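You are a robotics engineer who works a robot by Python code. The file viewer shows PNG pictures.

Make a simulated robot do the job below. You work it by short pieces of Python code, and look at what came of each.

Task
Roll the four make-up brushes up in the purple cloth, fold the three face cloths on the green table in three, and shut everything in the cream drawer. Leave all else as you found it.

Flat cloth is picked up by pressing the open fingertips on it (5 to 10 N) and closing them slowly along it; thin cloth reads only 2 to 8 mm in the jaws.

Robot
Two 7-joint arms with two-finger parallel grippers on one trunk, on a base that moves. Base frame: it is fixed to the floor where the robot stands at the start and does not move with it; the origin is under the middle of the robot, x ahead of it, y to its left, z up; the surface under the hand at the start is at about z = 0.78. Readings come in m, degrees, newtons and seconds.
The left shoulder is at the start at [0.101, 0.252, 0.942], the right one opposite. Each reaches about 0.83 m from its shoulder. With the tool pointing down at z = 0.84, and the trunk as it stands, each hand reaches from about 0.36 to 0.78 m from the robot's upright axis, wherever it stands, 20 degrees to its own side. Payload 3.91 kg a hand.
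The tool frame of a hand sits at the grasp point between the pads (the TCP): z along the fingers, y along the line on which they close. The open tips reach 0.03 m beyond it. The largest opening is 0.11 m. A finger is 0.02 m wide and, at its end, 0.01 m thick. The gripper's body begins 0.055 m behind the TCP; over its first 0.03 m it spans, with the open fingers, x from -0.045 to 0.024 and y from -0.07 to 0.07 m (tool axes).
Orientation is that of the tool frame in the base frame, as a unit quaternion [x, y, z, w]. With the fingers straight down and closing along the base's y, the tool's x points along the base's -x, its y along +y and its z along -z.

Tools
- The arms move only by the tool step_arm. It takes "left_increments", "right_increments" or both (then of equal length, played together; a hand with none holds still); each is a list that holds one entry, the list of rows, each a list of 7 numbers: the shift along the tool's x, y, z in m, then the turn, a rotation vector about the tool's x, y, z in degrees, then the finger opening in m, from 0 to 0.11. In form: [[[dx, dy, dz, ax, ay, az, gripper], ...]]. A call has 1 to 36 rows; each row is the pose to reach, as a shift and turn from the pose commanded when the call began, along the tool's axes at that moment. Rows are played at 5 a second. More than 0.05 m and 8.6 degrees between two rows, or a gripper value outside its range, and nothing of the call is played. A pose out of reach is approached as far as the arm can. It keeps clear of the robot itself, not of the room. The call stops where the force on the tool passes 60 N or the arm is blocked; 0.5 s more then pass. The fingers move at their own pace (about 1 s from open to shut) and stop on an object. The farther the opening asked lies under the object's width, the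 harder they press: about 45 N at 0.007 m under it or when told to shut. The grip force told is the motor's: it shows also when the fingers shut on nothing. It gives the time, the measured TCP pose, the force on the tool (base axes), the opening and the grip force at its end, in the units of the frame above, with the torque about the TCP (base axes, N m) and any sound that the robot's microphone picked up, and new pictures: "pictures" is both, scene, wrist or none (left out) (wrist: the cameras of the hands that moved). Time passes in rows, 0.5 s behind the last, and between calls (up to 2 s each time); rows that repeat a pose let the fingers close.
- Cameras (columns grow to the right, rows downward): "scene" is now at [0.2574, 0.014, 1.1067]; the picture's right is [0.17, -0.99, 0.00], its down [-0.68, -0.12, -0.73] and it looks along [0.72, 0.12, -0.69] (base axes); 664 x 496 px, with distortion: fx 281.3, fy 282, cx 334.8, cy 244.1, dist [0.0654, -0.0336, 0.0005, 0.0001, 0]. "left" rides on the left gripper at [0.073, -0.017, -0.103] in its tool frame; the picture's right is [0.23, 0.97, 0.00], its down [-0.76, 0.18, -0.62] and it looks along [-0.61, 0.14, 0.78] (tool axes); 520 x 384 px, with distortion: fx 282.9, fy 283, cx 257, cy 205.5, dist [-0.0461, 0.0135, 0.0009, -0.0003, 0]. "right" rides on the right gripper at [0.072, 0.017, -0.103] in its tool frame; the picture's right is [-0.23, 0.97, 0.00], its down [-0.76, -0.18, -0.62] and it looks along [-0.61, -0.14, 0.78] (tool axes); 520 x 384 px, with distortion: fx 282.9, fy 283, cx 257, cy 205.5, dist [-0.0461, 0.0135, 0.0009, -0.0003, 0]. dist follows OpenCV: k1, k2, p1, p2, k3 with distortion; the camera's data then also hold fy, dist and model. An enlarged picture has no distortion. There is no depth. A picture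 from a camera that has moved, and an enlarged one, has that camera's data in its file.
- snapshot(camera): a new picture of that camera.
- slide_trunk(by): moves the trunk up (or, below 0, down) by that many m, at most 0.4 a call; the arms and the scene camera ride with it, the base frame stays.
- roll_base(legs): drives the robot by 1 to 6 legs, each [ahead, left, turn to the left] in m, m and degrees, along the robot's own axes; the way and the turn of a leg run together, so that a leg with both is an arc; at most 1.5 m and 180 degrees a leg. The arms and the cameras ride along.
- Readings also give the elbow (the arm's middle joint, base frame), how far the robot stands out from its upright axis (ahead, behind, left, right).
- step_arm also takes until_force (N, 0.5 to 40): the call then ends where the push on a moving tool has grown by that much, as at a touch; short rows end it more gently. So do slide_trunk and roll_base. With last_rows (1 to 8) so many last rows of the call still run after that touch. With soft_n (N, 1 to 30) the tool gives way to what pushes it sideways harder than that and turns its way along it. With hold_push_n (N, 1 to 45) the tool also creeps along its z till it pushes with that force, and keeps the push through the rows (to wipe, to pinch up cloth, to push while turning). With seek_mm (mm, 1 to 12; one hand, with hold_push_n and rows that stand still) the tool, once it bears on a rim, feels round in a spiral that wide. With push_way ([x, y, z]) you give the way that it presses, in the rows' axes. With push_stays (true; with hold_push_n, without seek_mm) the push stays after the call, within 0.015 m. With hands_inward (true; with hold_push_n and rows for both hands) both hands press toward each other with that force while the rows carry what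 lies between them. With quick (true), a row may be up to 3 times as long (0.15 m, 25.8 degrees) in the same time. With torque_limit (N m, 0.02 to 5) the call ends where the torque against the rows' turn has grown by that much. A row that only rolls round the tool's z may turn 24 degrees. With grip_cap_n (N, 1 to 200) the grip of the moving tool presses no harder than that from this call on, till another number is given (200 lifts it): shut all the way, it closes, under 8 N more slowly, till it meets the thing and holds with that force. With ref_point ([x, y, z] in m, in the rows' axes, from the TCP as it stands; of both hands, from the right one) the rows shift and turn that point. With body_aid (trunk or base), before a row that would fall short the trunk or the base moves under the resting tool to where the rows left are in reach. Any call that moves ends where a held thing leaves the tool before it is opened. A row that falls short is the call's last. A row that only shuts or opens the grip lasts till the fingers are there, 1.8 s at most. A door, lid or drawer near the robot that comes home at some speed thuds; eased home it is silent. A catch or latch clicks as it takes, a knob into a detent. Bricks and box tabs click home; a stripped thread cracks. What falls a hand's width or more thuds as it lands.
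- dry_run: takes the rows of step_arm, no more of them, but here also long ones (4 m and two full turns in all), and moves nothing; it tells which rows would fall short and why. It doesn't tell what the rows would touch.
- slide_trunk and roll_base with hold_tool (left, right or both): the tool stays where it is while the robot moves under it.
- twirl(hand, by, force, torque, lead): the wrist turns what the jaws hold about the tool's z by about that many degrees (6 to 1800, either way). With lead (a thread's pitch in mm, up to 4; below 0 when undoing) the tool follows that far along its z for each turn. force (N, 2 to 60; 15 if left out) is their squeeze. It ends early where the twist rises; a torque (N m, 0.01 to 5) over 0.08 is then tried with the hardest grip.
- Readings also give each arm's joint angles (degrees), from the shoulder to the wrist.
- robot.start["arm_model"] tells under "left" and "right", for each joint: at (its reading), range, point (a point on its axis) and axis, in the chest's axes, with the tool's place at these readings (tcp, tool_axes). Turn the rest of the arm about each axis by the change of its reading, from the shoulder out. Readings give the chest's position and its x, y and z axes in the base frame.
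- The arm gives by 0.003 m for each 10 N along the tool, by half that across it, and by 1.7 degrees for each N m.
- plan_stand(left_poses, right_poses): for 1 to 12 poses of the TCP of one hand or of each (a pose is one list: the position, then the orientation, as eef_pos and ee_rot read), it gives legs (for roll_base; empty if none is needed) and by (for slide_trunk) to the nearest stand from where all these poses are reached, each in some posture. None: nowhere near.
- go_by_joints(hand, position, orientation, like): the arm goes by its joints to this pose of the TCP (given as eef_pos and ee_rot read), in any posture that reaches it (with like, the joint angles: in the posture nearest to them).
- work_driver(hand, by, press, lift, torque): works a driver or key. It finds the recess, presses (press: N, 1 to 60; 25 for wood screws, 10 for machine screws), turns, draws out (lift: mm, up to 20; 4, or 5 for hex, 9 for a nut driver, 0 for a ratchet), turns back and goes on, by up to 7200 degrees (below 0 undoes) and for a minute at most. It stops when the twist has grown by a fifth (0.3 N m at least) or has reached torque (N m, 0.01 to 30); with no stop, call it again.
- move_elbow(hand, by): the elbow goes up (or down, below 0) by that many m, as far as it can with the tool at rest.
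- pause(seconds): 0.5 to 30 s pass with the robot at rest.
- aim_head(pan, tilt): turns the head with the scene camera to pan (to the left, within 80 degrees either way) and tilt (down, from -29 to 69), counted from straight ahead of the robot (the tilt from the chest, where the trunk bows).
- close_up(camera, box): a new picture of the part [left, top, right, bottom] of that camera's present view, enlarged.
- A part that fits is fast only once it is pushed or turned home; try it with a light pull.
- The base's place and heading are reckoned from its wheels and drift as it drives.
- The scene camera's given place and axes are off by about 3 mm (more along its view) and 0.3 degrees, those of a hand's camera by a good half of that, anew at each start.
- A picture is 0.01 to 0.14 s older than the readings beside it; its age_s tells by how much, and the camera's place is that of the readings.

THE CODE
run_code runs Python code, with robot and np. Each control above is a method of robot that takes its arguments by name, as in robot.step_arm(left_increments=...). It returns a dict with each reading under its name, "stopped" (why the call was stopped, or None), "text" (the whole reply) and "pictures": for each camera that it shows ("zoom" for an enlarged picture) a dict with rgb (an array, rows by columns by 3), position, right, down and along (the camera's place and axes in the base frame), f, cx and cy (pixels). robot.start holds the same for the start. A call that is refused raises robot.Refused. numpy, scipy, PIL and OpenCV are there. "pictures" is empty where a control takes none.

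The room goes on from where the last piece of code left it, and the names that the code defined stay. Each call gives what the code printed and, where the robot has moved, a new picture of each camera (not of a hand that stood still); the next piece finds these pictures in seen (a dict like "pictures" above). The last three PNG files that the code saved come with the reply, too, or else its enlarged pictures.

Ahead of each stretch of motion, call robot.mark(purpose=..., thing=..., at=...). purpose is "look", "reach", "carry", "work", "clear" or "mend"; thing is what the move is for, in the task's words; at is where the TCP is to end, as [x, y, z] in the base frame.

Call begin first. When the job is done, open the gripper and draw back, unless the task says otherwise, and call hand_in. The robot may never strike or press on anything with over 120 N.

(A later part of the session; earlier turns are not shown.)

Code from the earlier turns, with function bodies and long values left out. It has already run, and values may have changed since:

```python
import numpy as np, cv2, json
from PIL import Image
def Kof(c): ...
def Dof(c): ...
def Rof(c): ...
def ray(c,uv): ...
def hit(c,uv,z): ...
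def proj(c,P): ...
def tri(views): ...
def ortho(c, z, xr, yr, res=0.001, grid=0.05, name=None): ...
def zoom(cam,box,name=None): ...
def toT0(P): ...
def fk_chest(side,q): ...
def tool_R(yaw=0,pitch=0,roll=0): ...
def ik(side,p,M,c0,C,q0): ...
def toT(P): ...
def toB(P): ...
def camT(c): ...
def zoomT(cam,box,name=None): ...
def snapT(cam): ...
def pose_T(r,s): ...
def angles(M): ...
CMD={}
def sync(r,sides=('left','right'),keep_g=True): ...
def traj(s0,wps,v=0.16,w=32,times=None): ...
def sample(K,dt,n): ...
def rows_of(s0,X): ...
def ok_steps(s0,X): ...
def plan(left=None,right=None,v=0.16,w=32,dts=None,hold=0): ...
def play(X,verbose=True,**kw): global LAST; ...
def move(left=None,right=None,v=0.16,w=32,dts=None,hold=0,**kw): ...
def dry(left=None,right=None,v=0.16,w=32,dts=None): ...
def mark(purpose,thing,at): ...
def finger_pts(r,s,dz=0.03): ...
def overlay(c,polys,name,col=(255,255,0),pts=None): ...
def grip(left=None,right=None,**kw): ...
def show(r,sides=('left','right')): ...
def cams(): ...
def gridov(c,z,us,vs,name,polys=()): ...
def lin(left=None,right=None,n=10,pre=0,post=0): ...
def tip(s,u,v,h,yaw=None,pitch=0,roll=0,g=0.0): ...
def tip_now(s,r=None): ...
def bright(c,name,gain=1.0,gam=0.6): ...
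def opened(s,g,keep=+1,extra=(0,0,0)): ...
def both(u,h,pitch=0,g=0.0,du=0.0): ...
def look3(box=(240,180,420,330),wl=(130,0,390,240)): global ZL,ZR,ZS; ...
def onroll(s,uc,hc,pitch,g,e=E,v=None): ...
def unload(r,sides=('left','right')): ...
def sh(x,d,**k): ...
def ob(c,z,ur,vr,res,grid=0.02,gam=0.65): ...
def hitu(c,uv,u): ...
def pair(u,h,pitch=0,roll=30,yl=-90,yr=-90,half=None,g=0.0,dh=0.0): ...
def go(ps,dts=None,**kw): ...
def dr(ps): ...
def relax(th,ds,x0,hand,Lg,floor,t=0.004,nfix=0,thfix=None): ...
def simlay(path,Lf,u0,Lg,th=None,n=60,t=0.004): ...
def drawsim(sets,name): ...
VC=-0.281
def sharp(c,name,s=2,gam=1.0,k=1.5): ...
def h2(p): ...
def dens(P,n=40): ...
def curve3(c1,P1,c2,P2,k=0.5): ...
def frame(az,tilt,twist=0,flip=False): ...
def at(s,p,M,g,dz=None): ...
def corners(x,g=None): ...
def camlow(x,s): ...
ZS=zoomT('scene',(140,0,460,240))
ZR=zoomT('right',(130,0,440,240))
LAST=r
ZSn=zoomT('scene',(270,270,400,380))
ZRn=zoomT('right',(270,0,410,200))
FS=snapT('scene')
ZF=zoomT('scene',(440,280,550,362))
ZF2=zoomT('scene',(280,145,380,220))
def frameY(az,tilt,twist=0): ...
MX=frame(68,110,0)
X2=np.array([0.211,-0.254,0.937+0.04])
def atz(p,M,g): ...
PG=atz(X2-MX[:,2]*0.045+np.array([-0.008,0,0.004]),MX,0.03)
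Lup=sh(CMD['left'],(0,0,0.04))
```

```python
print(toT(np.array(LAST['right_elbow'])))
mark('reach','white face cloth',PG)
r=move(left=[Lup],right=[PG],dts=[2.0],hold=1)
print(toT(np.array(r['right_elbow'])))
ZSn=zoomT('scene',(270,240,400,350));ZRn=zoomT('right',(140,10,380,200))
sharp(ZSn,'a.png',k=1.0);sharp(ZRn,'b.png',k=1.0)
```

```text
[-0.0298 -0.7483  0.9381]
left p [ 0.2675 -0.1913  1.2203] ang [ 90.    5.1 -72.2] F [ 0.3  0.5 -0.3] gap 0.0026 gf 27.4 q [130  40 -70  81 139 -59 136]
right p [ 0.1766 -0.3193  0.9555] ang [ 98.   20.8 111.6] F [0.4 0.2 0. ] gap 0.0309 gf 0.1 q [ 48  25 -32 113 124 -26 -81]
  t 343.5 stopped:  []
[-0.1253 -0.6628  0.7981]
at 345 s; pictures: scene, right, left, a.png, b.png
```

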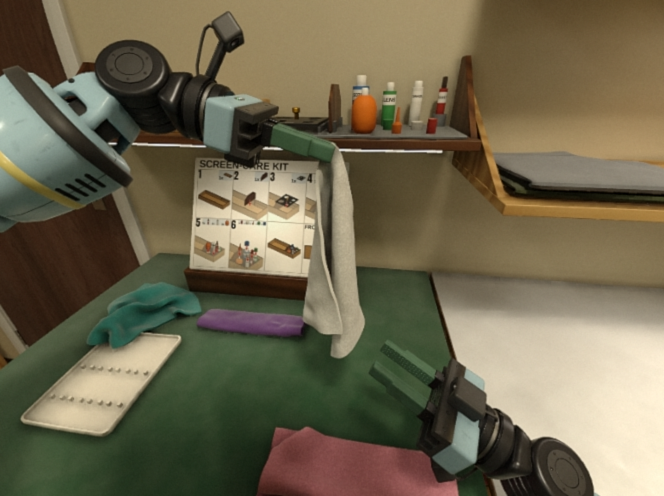

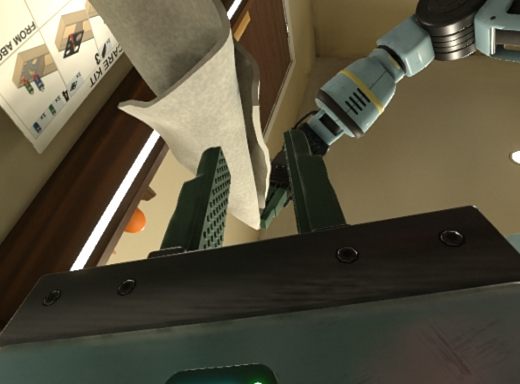

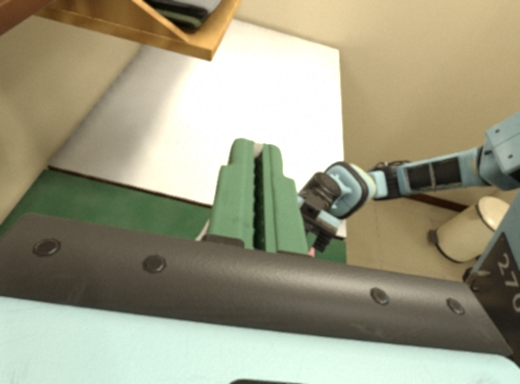

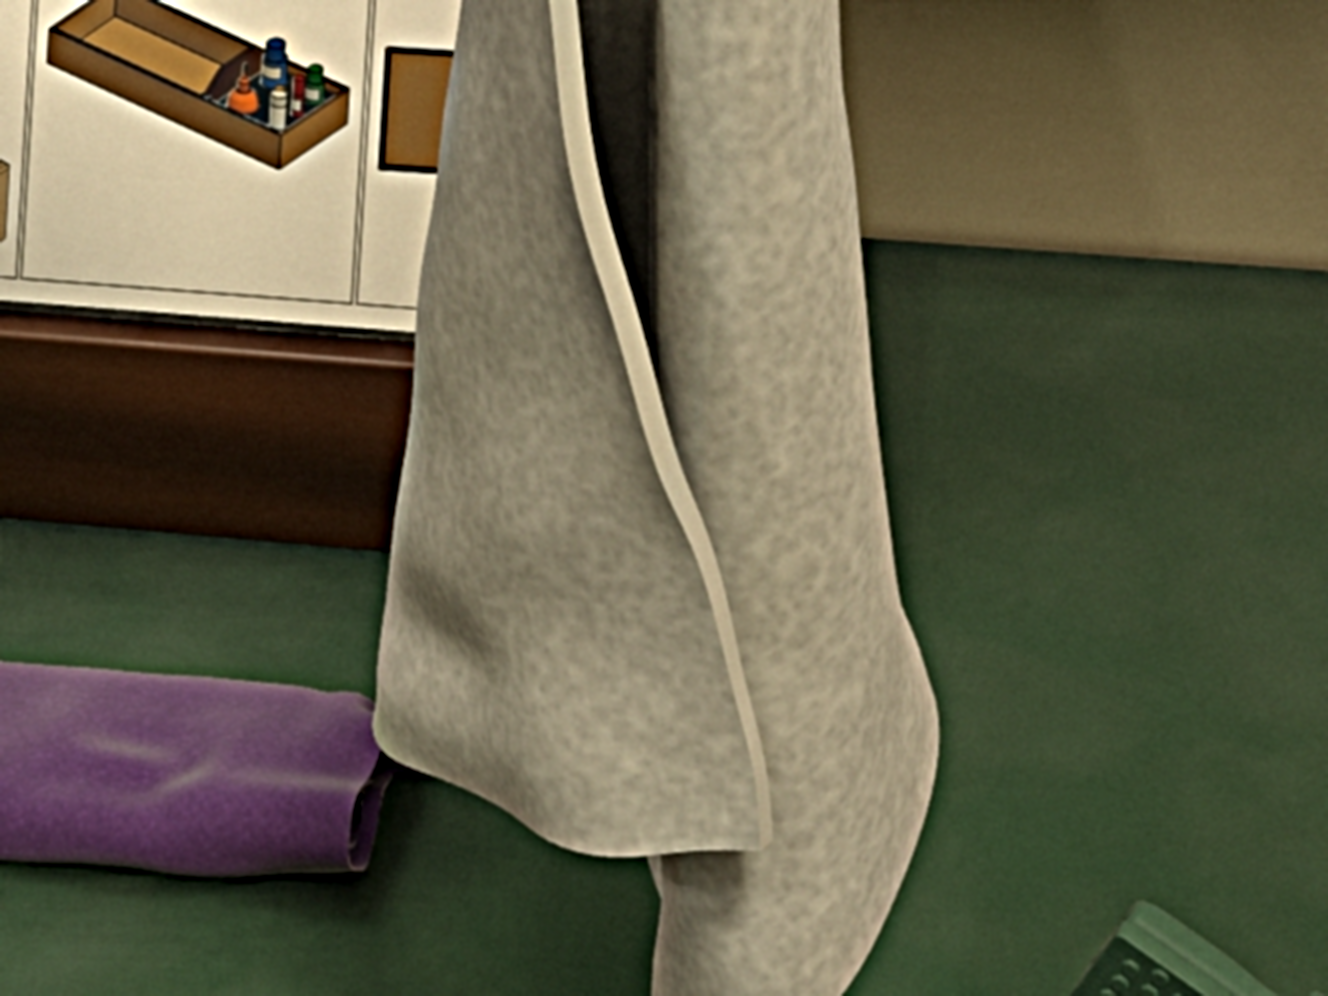

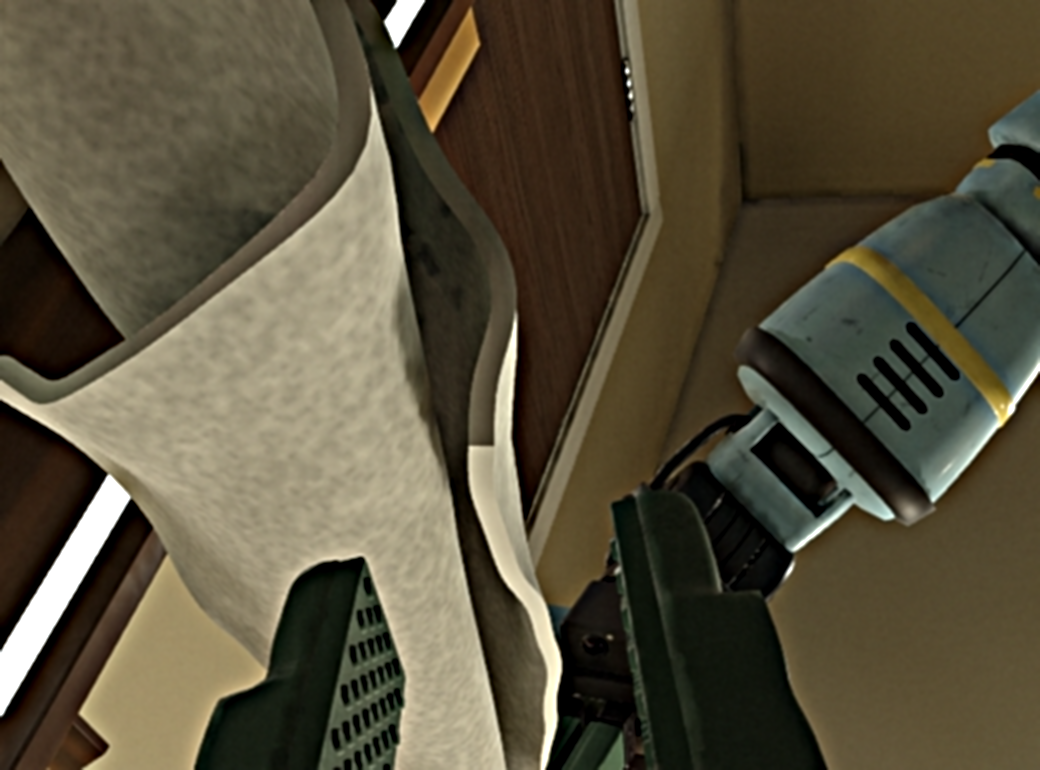

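```python
X2,res=tri([(ZSn,h2((766,848))),(ZRn,h2((482,447)))]);print(X2,res)
print('bottom',curve3(ZSn,[(690,853),(610,856),(545,835),(470,790),(385,750)],ZRn,[(482,447),(485,370),(503,300),(495,250),(440,170),(365,20)]))
print('edge',curve3(ZSn,[(760,760),(735,660),(705,560)],ZRn,[(482,447),(490,520),(520,590),(548,640)]))
p,Mr=pose_T(LAST,'right');print('in tool',(X2-p)@Mr)
for k in range(3):
    Zq=zoomT('right',(140,10,380,200));g=np.array(Zq['rgb']).astype(float).mean(2)
    print(np.argmax(np.diff(cv2.GaussianBlur(g,(0,0),1)[235,220:260]))+220,np.argmax(np.diff(cv2.GaussianBlur(g,(0,0),1)[205:245,241]))+205)
```

```text
[ 0.2087 -0.2487  0.9793] [0.0011 0.0011]
bottom [[ 0.2111 -0.2355  0.9732  0.    ]
 [ 0.212  -0.2223  0.9697  0.    ]
 [ 0.2192 -0.2103  0.9656  0.    ]
 [ 0.2332 -0.1947  0.96    0.    ]
 [ 0.2471 -0.1762  0.9538  0.    ]]
edge [[ 0.2127 -0.2462  0.9928  0.    ]
 [ 0.2167 -0.2416  1.0091  0.    ]
 [ 0.2187 -0.2365  1.0266  0.    ]]
in tool [ 0.0043 -0.003   0.081 ]
258 221
258 221
258 221
at 345 s; pictures: 467_zoom.png, 468_zoom.png, 469_zoom.png
```

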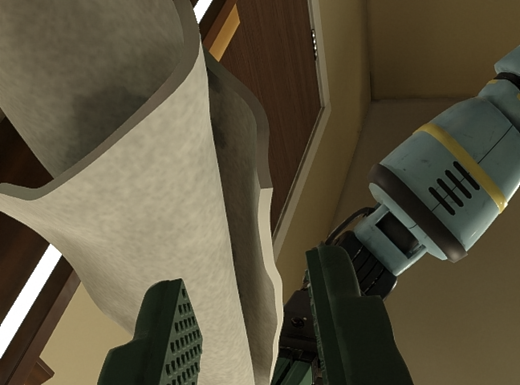

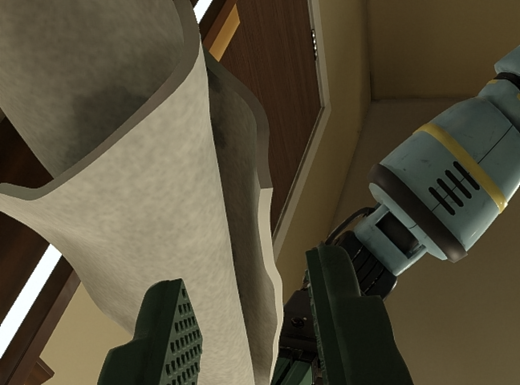

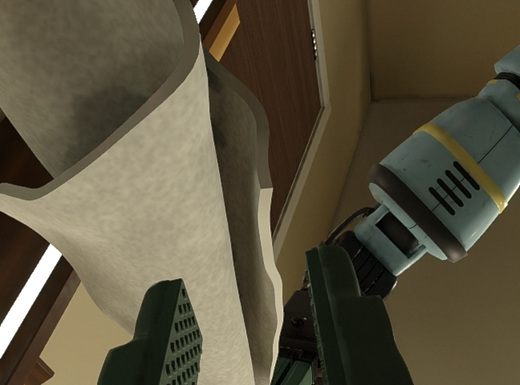

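```python
ims=[]
for k in range(3):
    LAST=robot.pause(seconds=0.5 if k else 2.0)
    Zq=zoomT('right',(200,50,320,150));Zs=zoomT('scene',(310,305,370,350))
    ims.append((Zq,Zs))
Image.fromarray(np.vstack([np.hstack([np.array(a['rgb']) for a,b in ims]),np.hstack([cv2.resize(np.array(b['rgb']),(520,390)) for a,b in ims])])).save('a.png')
```

```text
at 350 s; pictures: scene, a.png
```

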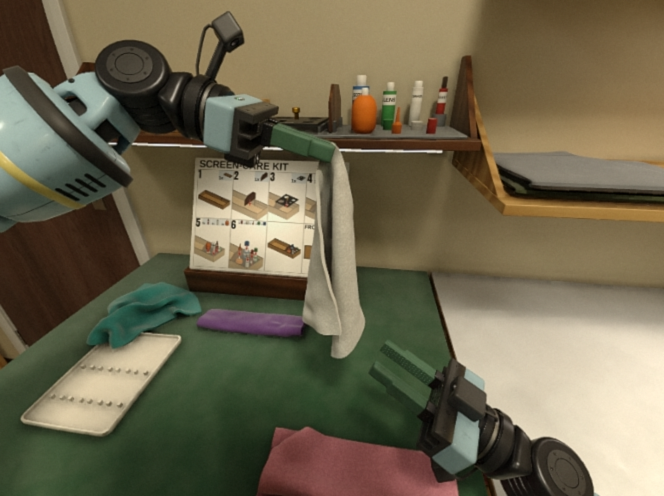

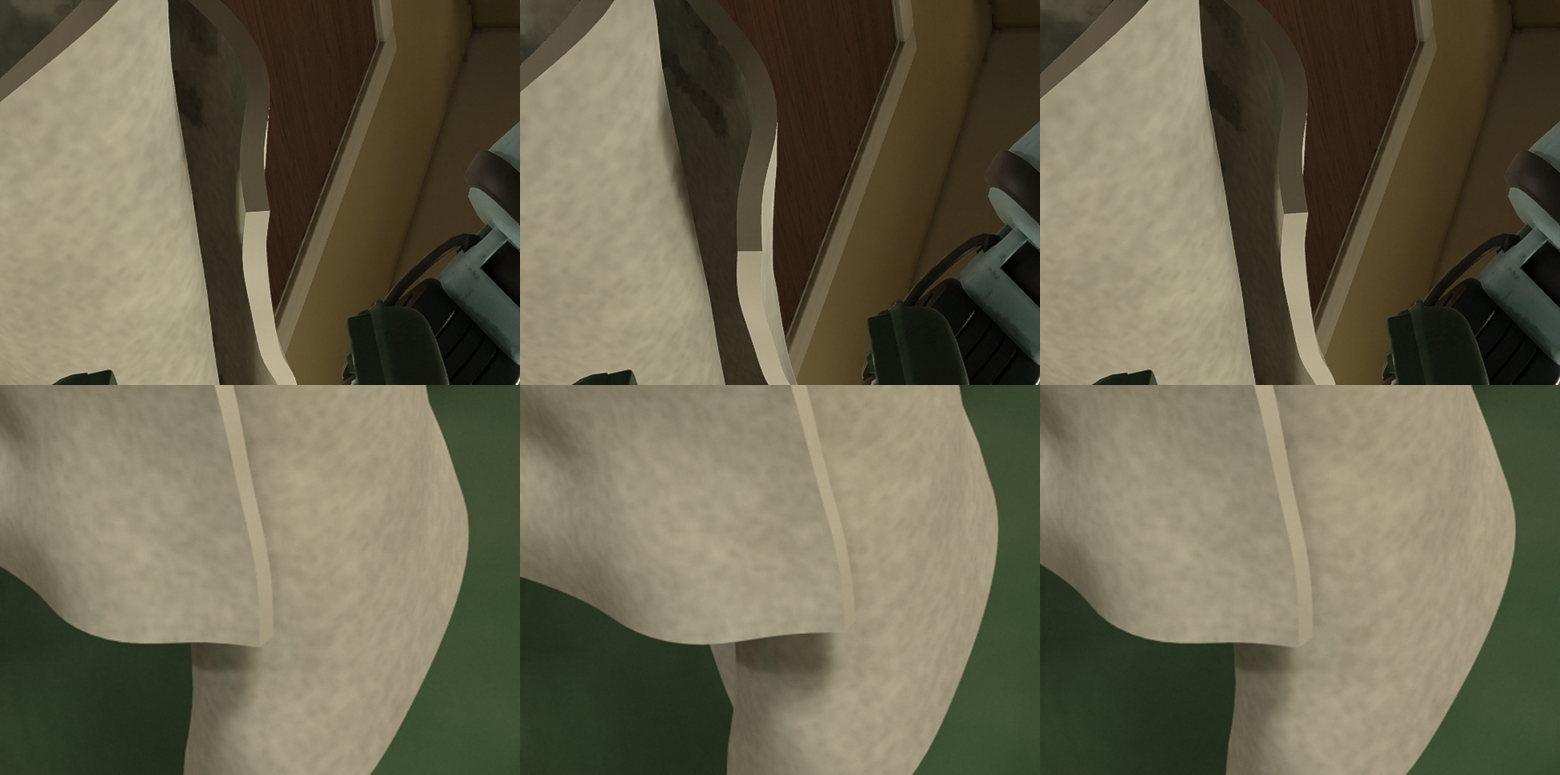

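```python
k=664/520
A_=tri([(ims[0][0],(257,211)),(ims[0][1],(266*k,(643-385)*k))]);B_=tri([(ims[1][0],(749-520,251)),(ims[1][1],((848-520)*k,(630-385)*k))])
print(A_,B_)
X2=(A_[0]+B_[0])/2;print(X2,(X2-p)@Mr)
f=MX[:,2];y=MX[:,1];x=MX[:,0]
# far pad is on the -y side; keep the flap 0.009 from it
tgt=X2+f*0.020+y*0.0045-x*0.002
G1=atz(tgt,MX,0.027);G0=atz(tgt-f*0.035,MX,0.027);G2=atz(tgt-y*0.001,MX,0.0)
mark('reach','white face cloth',G2)
r=move(right=[G0,G1],dts=[0.6,0.8])
r=play(lin(right=G2,n=3,post=2))
ZRn=zoomT('right',(140,10,380,200));ZSn=zoomT('scene',(270,240,400,350));bright(ZRn,'a.png');bright(ZSn,'b.png')
```

```text
(array([ 0.2059, -0.2396,  0.9768]), array([0.0007, 0.0007])) (array([ 0.2087, -0.2493,  0.9779]), array([0.0011, 0.0011]))
[ 0.2073 -0.2445  0.9774] [ 0.0073 -0.0001  0.0835]
right p [ 0.1771 -0.293   0.9709] ang [ 97.9  20.7 111.5] F [0.4 0.  0. ] gap 0.0279 gf 0.1 q [ 53  24 -37 114 119 -20 -76]
  t 351.7 stopped: stopped in row 4 (right hand): the arm was blocked; the commanded pose is now the measured one ['the right forearm leant on something, up to 28 N', 'stops so far: 1']
right p [ 0.2002 -0.2531  0.9756] ang [ 98.   20.6 111.8] F [ 0.3  0.1 -0.1] gap 0.0 gf 11.0 q [ 58  18 -40 107 116 -19 -75]
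  t 353.3 stopped:  ['stops so far: 1']
at 355 s; pictures: scene, right, a.png, b.png
```

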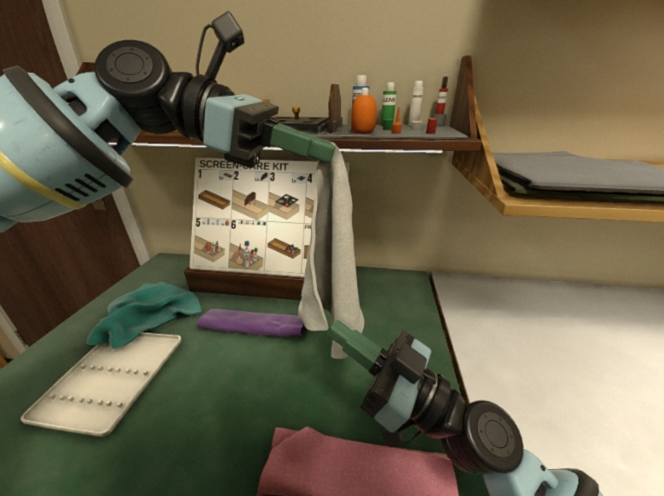

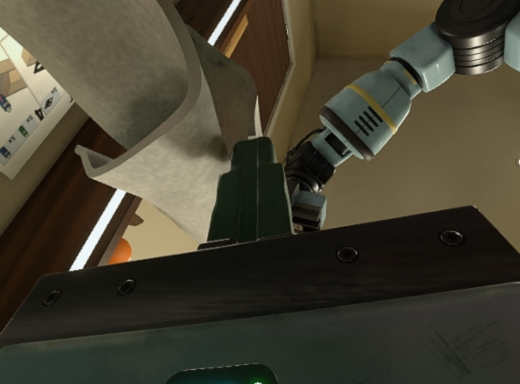

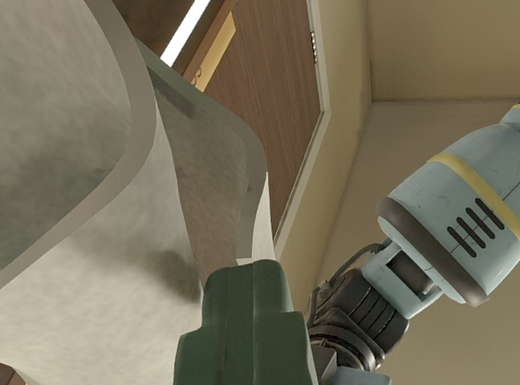

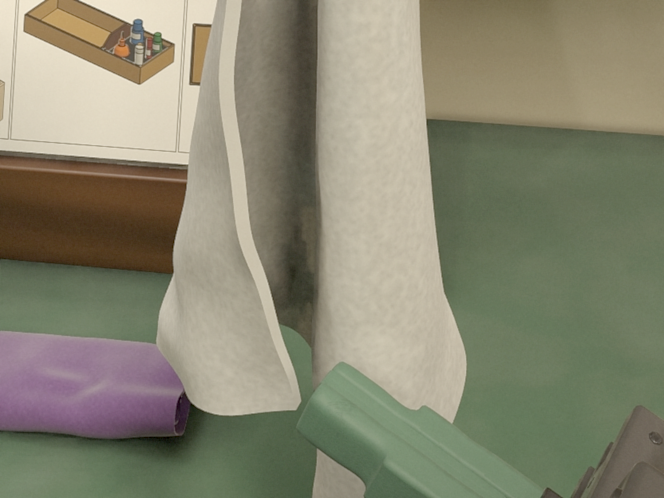

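```python
def forearm(r,s):
    p,M=pose_T(r,s);w=p-M[:,2]*0.19;e=toT(np.array(r[s+'_elbow']))
    P=np.linspace(e,w,30);d=np.where(P[:,0]>0,P[:,2]-0.78,np.hypot(P[:,0],np.maximum(P[:,2]-0.78,0)))
    return e.round(3),w.round(3),round(d.min(),3)
print(forearm(LAST,'right'),forearm(LAST,'left'))
print(LAST['text'])
_play=play
def play(X,verbose=True,**kw):
    r=_play(X,verbose,**kw)
    if r['stopped'] and 'until_force' not in kw and 'hold_push_n' not in kw: raise RuntimeError('stopped: '+r['stopped'])
    return r
```

```text
(array([-0.076, -0.621,  0.807]), array([ 0.133, -0.418,  0.91 ]), np.float64(0.057)) (array([0.033, 0.158, 1.138]), array([ 0.25 , -0.011,  1.278]), np.float64(0.358))
time_s: 353.3
left_eef_pos: [0.8028, -0.0689, 1.2203]
left_ee_rot: [0.639, -0.494, 0.477, 0.347]
left_force: [0.1, 0.3, -0.1]
left_mean force: [0.09, 0.37, -0.18]
left_wrist_torque: [0.05, -0.04, -0.02]
left_finger_gap: 0.0026
left_finger_force: 26.8
left_joint angles: [130.0, 39.5, -69.7, 81.1, 139.4, -59.4, 136.0]
left_elbow: [0.507, 0.2299, 1.138]
right_eef_pos: [0.7484, -0.1421, 0.9756]
right_ee_rot: [-0.363, 0.441, 0.521, 0.634]
right_force: [0.3, 0.2, -0.1]
right_mean force: [0.57, 0.29, -0.35]
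right_wrist_torque: [-0.03, -0.01, -0.02]
right_finger_gap: 0.0
right_finger_force: 11.0
right_joint angles: [57.7, 18.1, -40.1, 107.1, 116.2, -19.3, -75.0]
right_elbow: [0.5469, -0.555, 0.8069]
right joints allow a turn about the tool's z of: [280.0, -100.0]
trunk travel left (down, up): [-0.348, 0.166]
robot x, y, heading: [0.2511, -0.2706, 10.4]
stands out: [0.63, 0.31, 0.52, 0.41]
chest position: [0.3055, -0.2574, 1.0944]
chest axes: [[0.844, 0.157, -0.5129], [-0.1828, 0.9831, 0.0001], [0.5043, 0.0937, 0.8585]]
head pan, tilt: [7.9, 28.0]
stops so far: 1
at 355 s; pictures: none, as the robot has not moved
```

```python
mark('mend','white face cloth',CMD['right'])
LAST=robot.move_elbow(hand='right',by=0.10);show(LAST,('right',));print(forearm(LAST,'right'))
Bk=atz(tgt-f*0.028+np.array([-0.004,0,0]),MX,0.032)
r=move(right=[Bk],dts=[0.8],hold=1);print(forearm(r,'right'))
def sway(boxr,boxs,n=3,side='right',first=1.0):
    global LAST
    ims=[]
    for k in range(n):
        LAST=robot.pause(seconds=0.5 if k else first)
        ims.append((zoomT(side,boxr),zoomT('scene',boxs)))
    Image.fromarray(np.vstack([np.hstack([np.array(a['rgb']) for a,b in ims]),np.hstack([np.array(b['rgb'])[:385,:520] for a,b in ims])])).save('a.png')
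    return ims
ims=sway((170,30,350,163),(295,285,395,360),n=2)
```

```text
right p [ 0.2004 -0.2527  0.976 ] ang [ 98.1  20.6 111.5] F [ 0.4  0.3 -0.2] gap 0.0 gf 11.1 q [  68   27  -54  107  163  -10 -114]
  t 357.5 stopped:  ['right hand out of reach, approached as far as the arm can: row 1', 'stops so far: 1']
(array([-0.043, -0.663,  0.848]), array([ 0.134, -0.418,  0.911]), np.float64(0.079))
right p [ 0.1853 -0.2763  0.9667] ang [ 98.   20.6 111.6] F [0.4 0.4 0.1] gap 0.032 gf 0.1 q [  62   29  -50  111  154  -12 -106]
  t 359.0 stopped:  ['stops so far: 1']
(array([-0.069, -0.678,  0.836]), array([ 0.118, -0.442,  0.901]), np.float64(0.076))
at 364 s; pictures: scene, right, a.png
```

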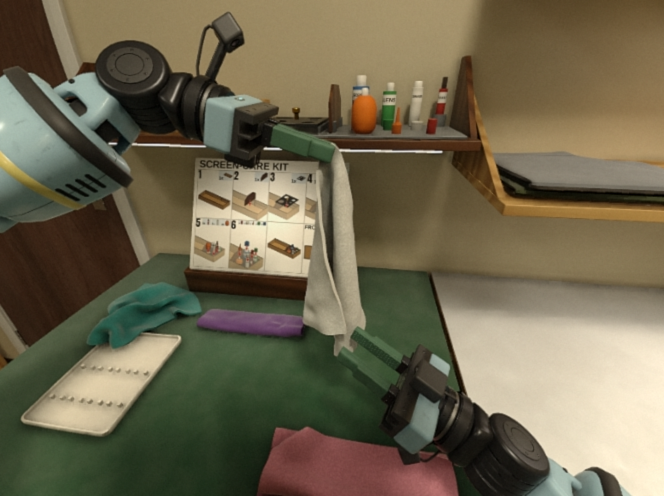

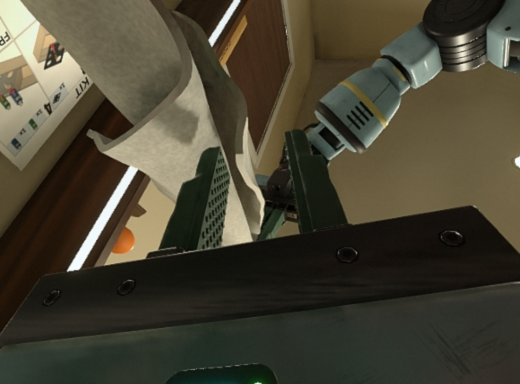

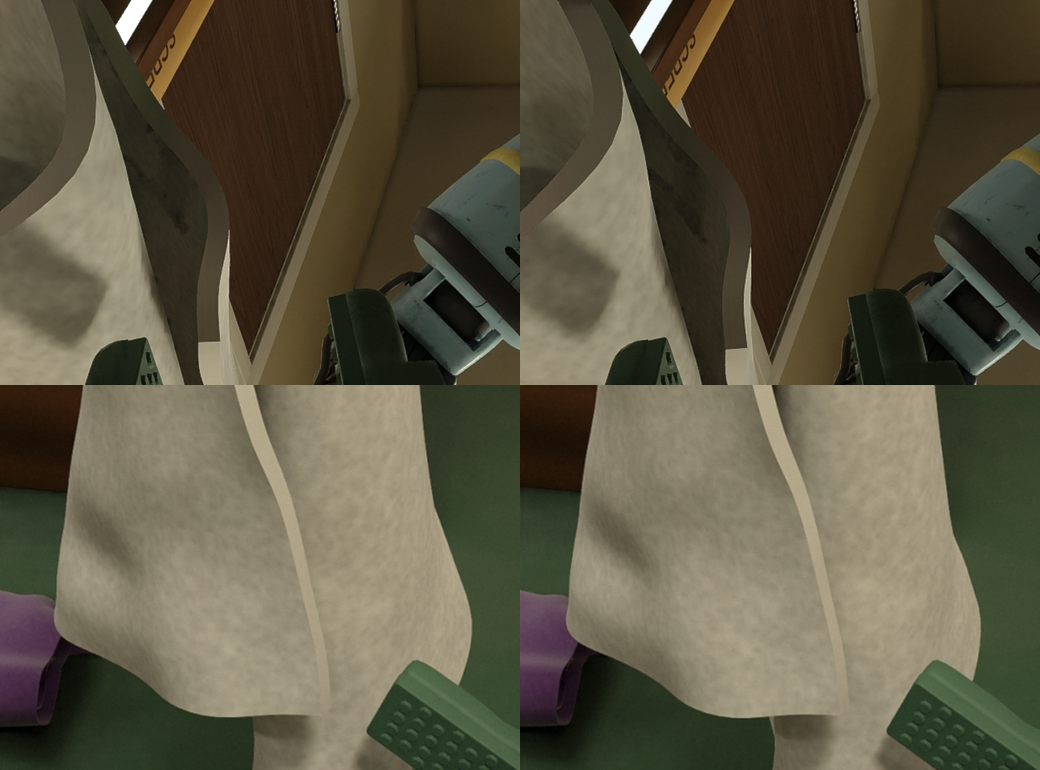

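```python
A_=tri([(ims[0][0],(209,342)),(ims[0][1],(324,714-385))]);B_=tri([(ims[1][0],(736-520,348)),(ims[1][1],(841-520,716-385))])
print(A_,B_);X2=(A_[0]+B_[0])/2
p,Mr=pose_T(LAST,'right');print(X2,(X2-p)@Mr)
b=curve3(ims[0][1],[(280,717-385),(220,717-385)],ims[0][0],[(209,342),(211,280),(218,230),(205,180),(150,100)],k=1);print(b,(b[:,:3]-p)@Mr)
b=curve3(ims[0][1],[(320,650-385),(305,570-385)],ims[0][0],[(209,342),(211,365),(216,385),(225,430)],k=1);print(b,(b[:,:3]-p)@Mr)
```

```text
(array([ 0.2076, -0.244 ,  0.977 ]), array([0.0004, 0.0004])) (array([ 0.2061, -0.2439,  0.9782]), array([0., 0.]))
[ 0.2068 -0.2439  0.9776] [ 0.0025 -0.0078  0.0394]
[[ 0.2093 -0.2345  0.9734  0.    ]
 [ 0.2112 -0.2209  0.9696  0.0001]] [[ 0.0097 -0.0064  0.047 ]
 [ 0.0179 -0.0032  0.0583]]
[[ 0.2103 -0.2429  0.993   0.    ]
 [ 0.2149 -0.239   1.0108  0.    ]] [[-0.0112 -0.0107  0.0468]
 [-0.0261 -0.0134  0.058 ]]
at 364 s; pictures: none, as the robot has not moved
```

```python
G1=CMD['right'].copy();G1[:3]=p+Mr@np.array([0.001,-0.0035,0.030]);G1[6]=0.032
G0=G1.copy();G0[:3]=p+Mr@np.array([0.001,-0.0035,0.008])
G2=G1.copy();G2[:3]=p+Mr@np.array([0.001,-0.007,0.030]);G2[6]=0
mark('reach','white face cloth',G2)
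r=move(right=[G0,G1],dts=[0.4,0.6],hold=1)
r=play(lin(right=G2,n=4,post=2));print(forearm(r,'right'))
ZRn=zoomT('right',(140,10,380,200));ZSn=zoomT('scene',(270,240,400,350));bright(ZRn,'a.png');bright(ZSn,'b.png')
```

```text
right p [ 0.1998 -0.251   0.9758] ang [ 98.   20.6 111.6] F [0.4 0.2 0. ] gap 0.032 gf 0.0 q [ 64  24 -50 107 143 -12 -96]
  t 365.4 stopped:  ['stops so far: 1']
right p [ 0.2027 -0.2519  0.9757] ang [ 98.1  20.7 111.6] F [0.3 0.6 0.1] gap 0.0029 gf 27.8 q [ 64  24 -48 107 139 -13 -93]
  t 368.1 stopped:  ['stops so far: 1']
(array([-0.053, -0.648,  0.832]), array([ 0.136, -0.417,  0.91 ]), np.float64(0.069))
at 369 s; pictures: scene, right, a.png, b.png
```

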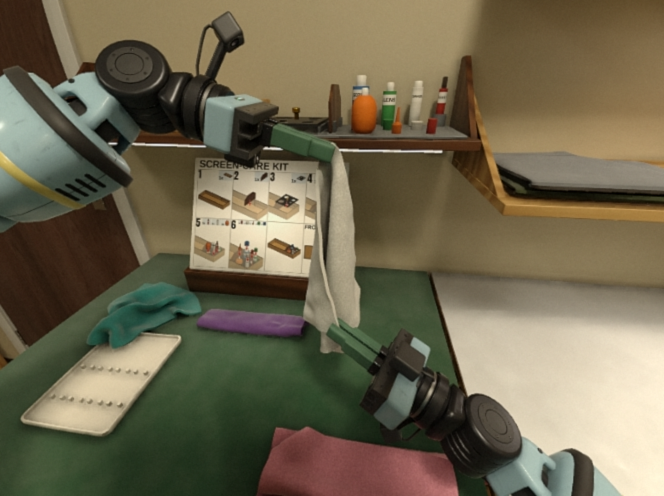

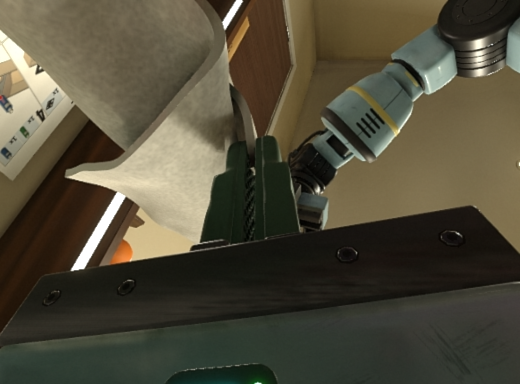

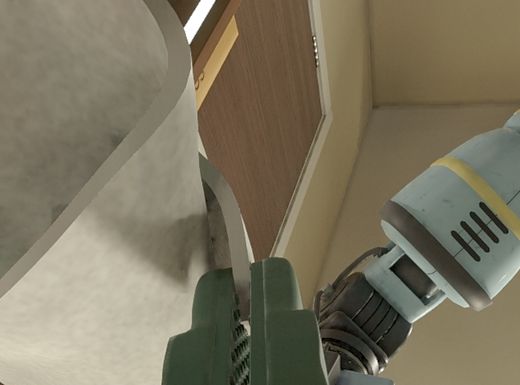

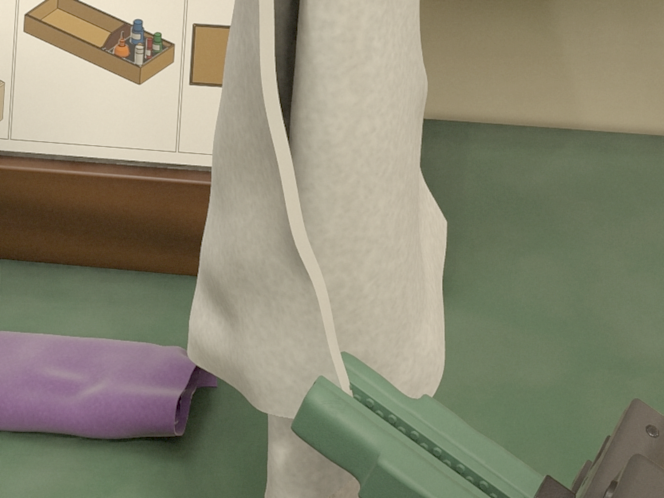

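```python
tl=tip_now('left');tr=tip_now('right');print(tl,tr,np.linalg.norm(tl-tr))
Ls=[tip('left',0.265,-0.195,0.415,yaw=88,pitch=5,roll=-72),tip('left',0.255,-0.17,0.37,yaw=85,pitch=5,roll=-75),tip('left',0.25,-0.18,0.30,yaw=75,pitch=5,roll=-80)]
Rs=[tip('right',0.225,-0.32,0.255,yaw=95,pitch=18,roll=80),tip('right',0.24,-0.385,0.34,yaw=92,pitch=24,roll=42),tip('right',0.25,-0.37,0.40,yaw=90,pitch=32,roll=8)]
X=plan(Ls,Rs,dts=[1.3,1.3,1.3])
def tipof(x): return x[:3]+tool_R(*x[3:6])[:,2]*0.03
print([round(np.linalg.norm(tipof(a)-tipof(b)),3) for a,b in zip(X['left'],X['right'])])
r=dry(left=Ls,right=Rs)
```

```text
[ 0.2702 -0.2197  0.4301] [ 0.2133 -0.2258  0.2005] 0.23658764885374794
[np.float64(0.23), np.float64(0.224), np.float64(0.216), np.float64(0.21), np.float64(0.206), np.float64(0.204), np.float64(0.203), np.float64(0.202), np.float64(0.203), np.float64(0.206), np.float64(0.21), np.float64(0.214), np.float64(0.217), np.float64(0.216), np.float64(0.213), np.float64(0.212), np.float64(0.212), np.float64(0.213), np.float64(0.216), np.float64(0.217)]
18 rows; every row is in reach
at 369 s; pictures: scene
```

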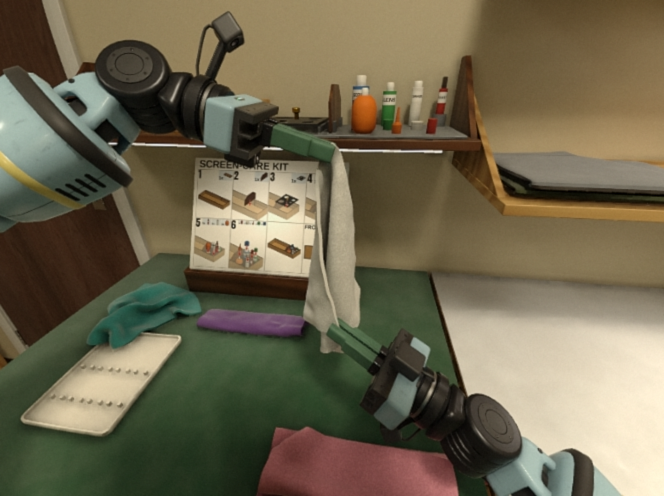

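```python
mark('carry','white face cloth',Rs[1])
r=move(left=Ls[:2],right=Rs[:2],dts=[1.4,1.5])
print(forearm(r,'right'),forearm(r,'left'))
ZSn=zoomT('scene',(230,150,500,400));bright(ZSn,'a.png')
```

```text
left p [ 0.2529 -0.1412  1.1579] ang [ 85.4   5.2 -75.2] F [ 0.1  0.3 -0.2] gap 0.0026 gf 27.0 q [119  50 -65  90 141 -57 125]
right p [ 0.228  -0.403   1.1454] ang [91.9 24.1 42.2] F [ 0.2  0.6 -0.4] gap 0.0027 gf 27.5 q [ 156   47 -103  106  116  -50  -25]
  t 372.0 stopped:  ['stops so far: 1']
(array([-0.037, -0.76 ,  1.223]), array([ 0.15 , -0.52 ,  1.274]), np.float64(0.444)) (array([0.001, 0.203, 1.087]), array([0.236, 0.042, 1.206]), np.float64(0.307))
at 373 s; pictures: scene, right, left, a.png
```

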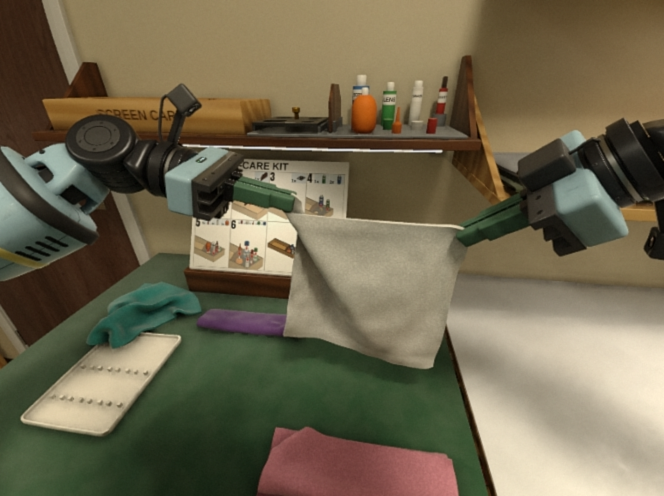

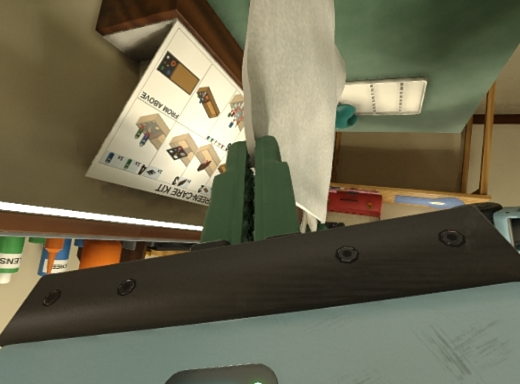

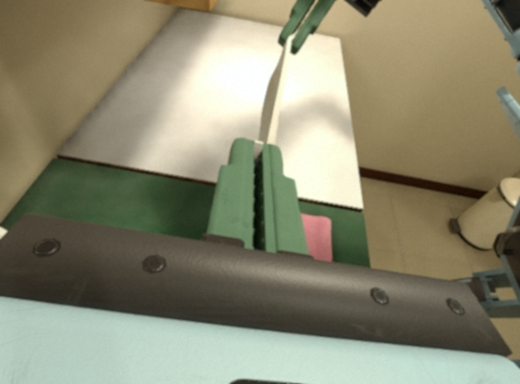

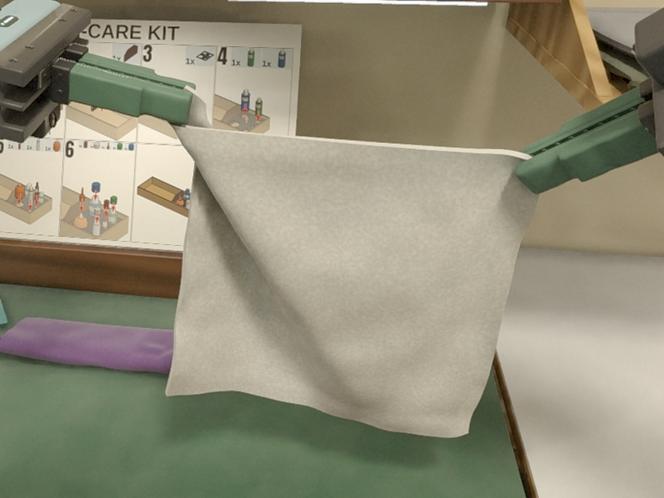

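```python
def pair2(u,h,yl,rl,pl,pr,rr=30,half=0.107,vc=None,dh=0.0,yr=90,du=0.0):
    vc=VC if vc is None else vc
    return tip('left',u+du,vc+half,h+dh,yaw=yl,pitch=pl,roll=-rl),tip('right',u,vc-half,h,yaw=yr,pitch=pr,roll=rr)
VC=-0.28
for yl,rl,pl in ((75,70,0),(65,65,0),(60,60,-5)):
    P=[pair2(0.2,0.28,yl+5,rl,pl,10),pair2(0.15,0.235,yl,rl,pl,5),pair2(0.085,0.175,yl-5,rl,pl,5),pair2(0.085,0.15,yl-5,rl,pl,0),pair2(0.135,0.125,yl,rl,pl,-5),pair2(0.19,0.088,yl,rl,pl,-8),pair2(0.186,0.066,yl,rl-5,pl,0),pair2(0.155,0.055,yl-10,rl-10,pl,10),pair2(0.125,0.028,yl-25,52,pl,22,rr=25)]
    r=dr(P)
```

```text
21 rows; every row is in reach
21 rows; every row is in reach
22 rows; every row is in reach
at 376 s; pictures: scene
```

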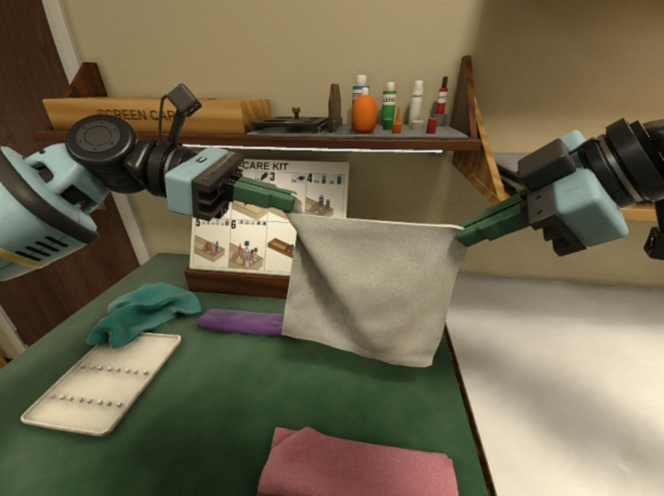

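```python
mark('carry','white face cloth',sh(CMD['right'],(-0.04,0.285,0)))
LAST=robot.roll_base(legs=[[-0.04,0.285,0]]);show(LAST)
sync(LAST);print(CMD)
LAST=robot.aim_head(pan=0,tilt=52)
print(toT(np.r_[LAST['robot x, y, heading'][:2],0]) if 'robot x, y, heading' in LAST else [k for k in LAST])
```

```text
left p [0.2143 0.1484 1.1585] ang [ 85.2   4.8 -75. ] F [ 0.2  0.3 -0.3] gap 0.0026 gf 26.8 q [119  50 -65  90 141 -57 125]
right p [ 0.1876 -0.1142  1.1459] ang [91.6 24.3 42.1] F [ 0.2  0.8 -0.3] gap 0.0027 gf 27.3 q [ 156   47 -103  106  116  -50  -25]
  t 379.5 stopped:  ['stops so far: 1']
{'left': array([  0.2143,   0.1484,   1.1585,  85.171 ,   4.8011, -75.046 ,   0.    ]), 'right': array([ 0.1876, -0.1142,  1.1459, 91.6201, 24.313 , 42.0795,  0.    ])}
[-0.3495  0.0092  0.    ]
at 382 s; pictures: scene, right, left
```

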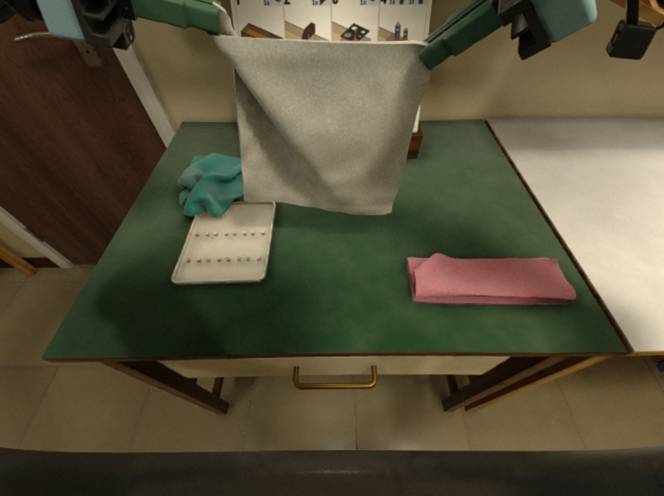

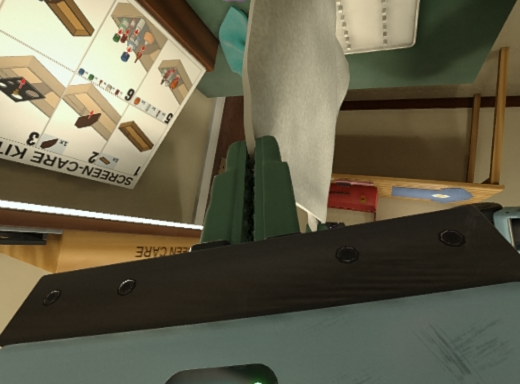

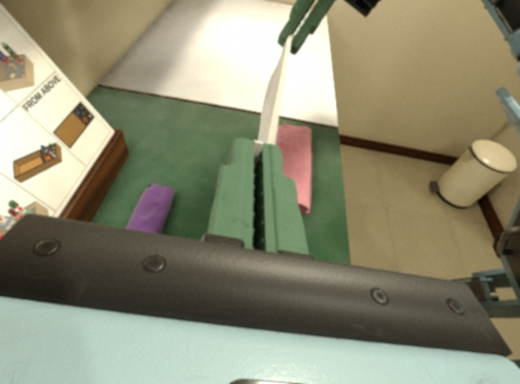

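```python
FS=snapT('scene')
Z1=zoomT('scene',(20,250,320,400));Z2=zoomT('scene',(370,230,660,400))
a=ob(Z1,0.78,(-0.03,0.2),(0.08,0.5),0.0006);b=ob(Z2,0.78,(-0.03,0.2),(-0.5,-0.08),0.0006)
Image.fromarray(np.hstack([a,b])).save('a.png')
```

```text
at 382 s; pictures: a.png
```

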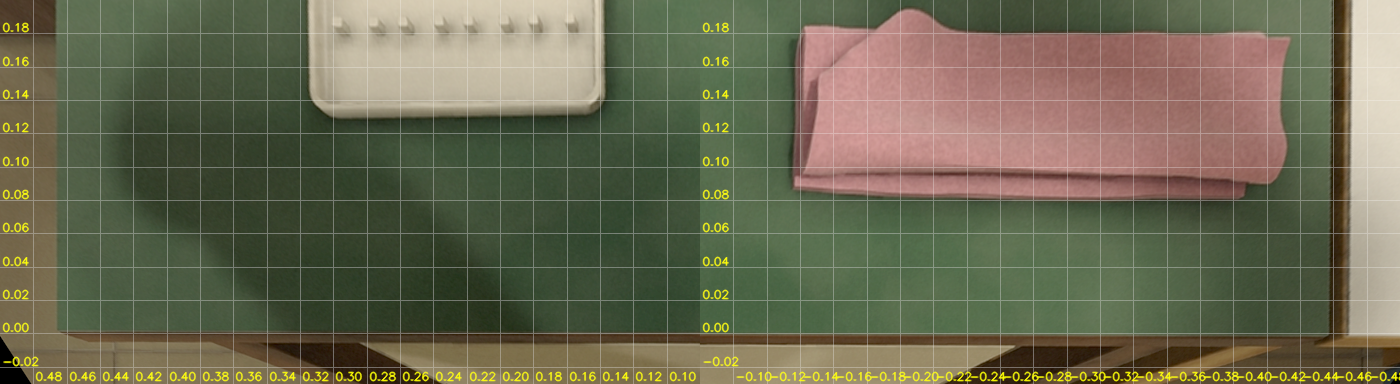

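```python
VC=0.003
P=[pair2(0.165,0.28,75,68,0,8,rr=30,half=0.108)]
r=dr(P)
if 'every row' in r['text']:
    mark('carry','white face cloth',P[0][1])
    r=go(P,dts=[1.8],hold=1);print(forearm(r,'right'),forearm(r,'left'))
    ZS=zoomT('scene',(190,50,470,290));bright(ZS,'a.png')
```

```text
5 rows; every row is in reach
left p [0.1656 0.1385 1.0722] ang [ 75.1   0.1 -67.8] F [ 0.  -0.3  0. ] gap 0.0026 gf 26.2 q [111  54 -66 103 136 -57 115]
right p [ 0.1616 -0.1195  1.0905] ang [90.   7.9 30.2] F [ 0.   1.2 -0.4] gap 0.0027 gf 26.9 q [150  44 -99 102 122 -67 -32]
  t 383.8 stopped:  ['stops so far: 1']
(array([-0.054, -0.454,  1.206]), array([ 0.135, -0.214,  1.253]), np.float64(0.429)) (array([-0.056,  0.512,  1.057]), array([0.165, 0.314, 1.144]), np.float64(0.283))
at 385 s; pictures: scene, right, left, a.png
```

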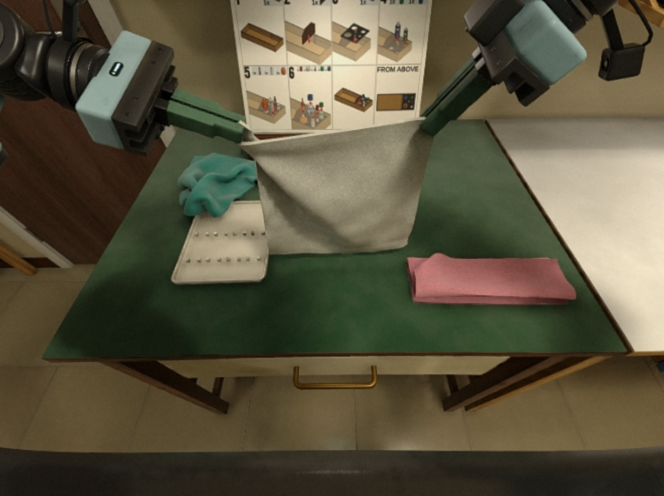

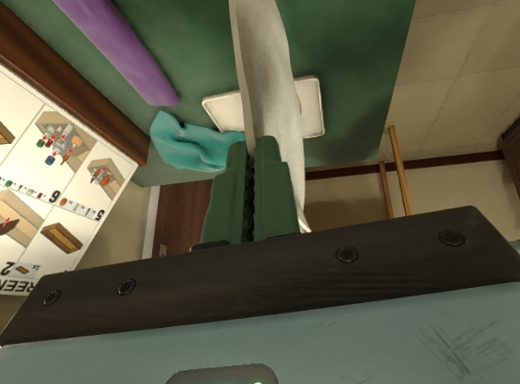

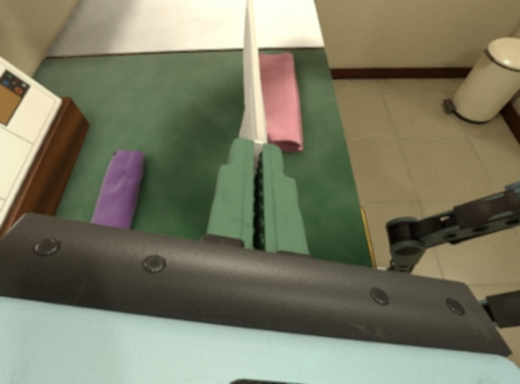

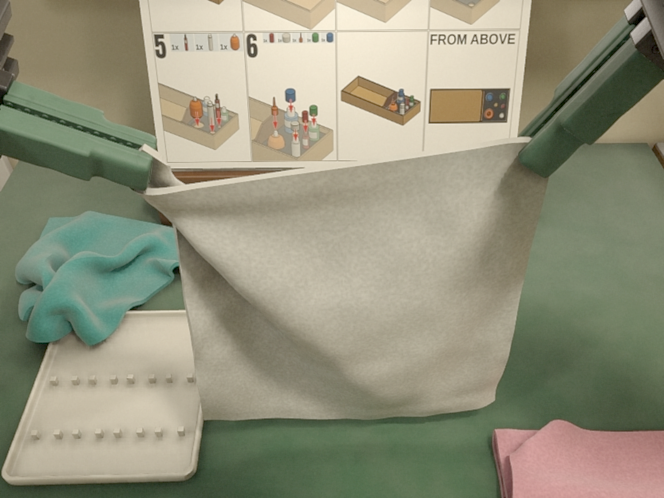

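```python
for u in (0.15,0.165,0.18,0.2):
    print(u,hitu(ZS,[(205,420),(390,421),(495,402),(180,260),(535,220)],u).round(3).tolist())
FR=snapT('right')
print(tri([(ZS,(205,420)),(FR,(238,100))]))
```

```text
0.15 [0.15, 0.118, 0.846]
0.165 [0.165, 0.124, 0.826]
0.18 [0.18, 0.129, 0.806]
0.2 [0.2, 0.137, 0.778]
(array([0.2562, 0.1584, 0.7517]), array([0.031, 0.031]))
at 385 s; pictures: none, as the robot has not moved
```

```python
print(hitu(ZS,(495,402),0.17),hitu(ZS,(495,402),0.185))
P=[pair2(0.137,0.247,73,68,0,10,half=0.108),pair2(0.092,0.229,70,67,0,10,half=0.108),pair2(0.052,0.214,66,66,0,8,half=0.108),pair2(0.034,0.178,65,65,0,3,half=0.108)]
r=dr(P)
if 'every row' in r['text']:
    mark('work','white face cloth',P[-1][1])
    r=go(P,dts=[0.8,0.6,0.6,0.7]);print(forearm(r,'right'),forearm(r,'left'))
    ZS=zoomT('scene',(190,170,470,380));bright(ZS,'a.png')
```

```text
[ 0.17   -0.1285  0.8406] [ 0.185  -0.135   0.8212]
8 rows; every row is in reach
left p [0.0339 0.1378 0.9718] ang [ 65.4   0.2 -65.1] F [ 0.6 -0.9  0.3] gap 0.0026 gf 27.5 q [ 98  71 -71 132 126 -39 106]
right p [ 0.0323 -0.1199  0.9889] ang [90.1  3.3 30.1] F [ 0.1  1.3 -0.2] gap 0.0026 gf 27.6 q [ 145   56 -102  133  110  -57  -16]
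  t 388.4 stopped:  ['stops so far: 1']
(array([-0.089, -0.503,  1.164]), array([ 0.021, -0.215,  1.153]), np.float64(0.373)) (array([-0.14 ,  0.565,  1.04 ]), array([0.033, 0.31 , 1.052]), np.float64(0.269))
at 389 s; pictures: scene, right, left, a.png
```

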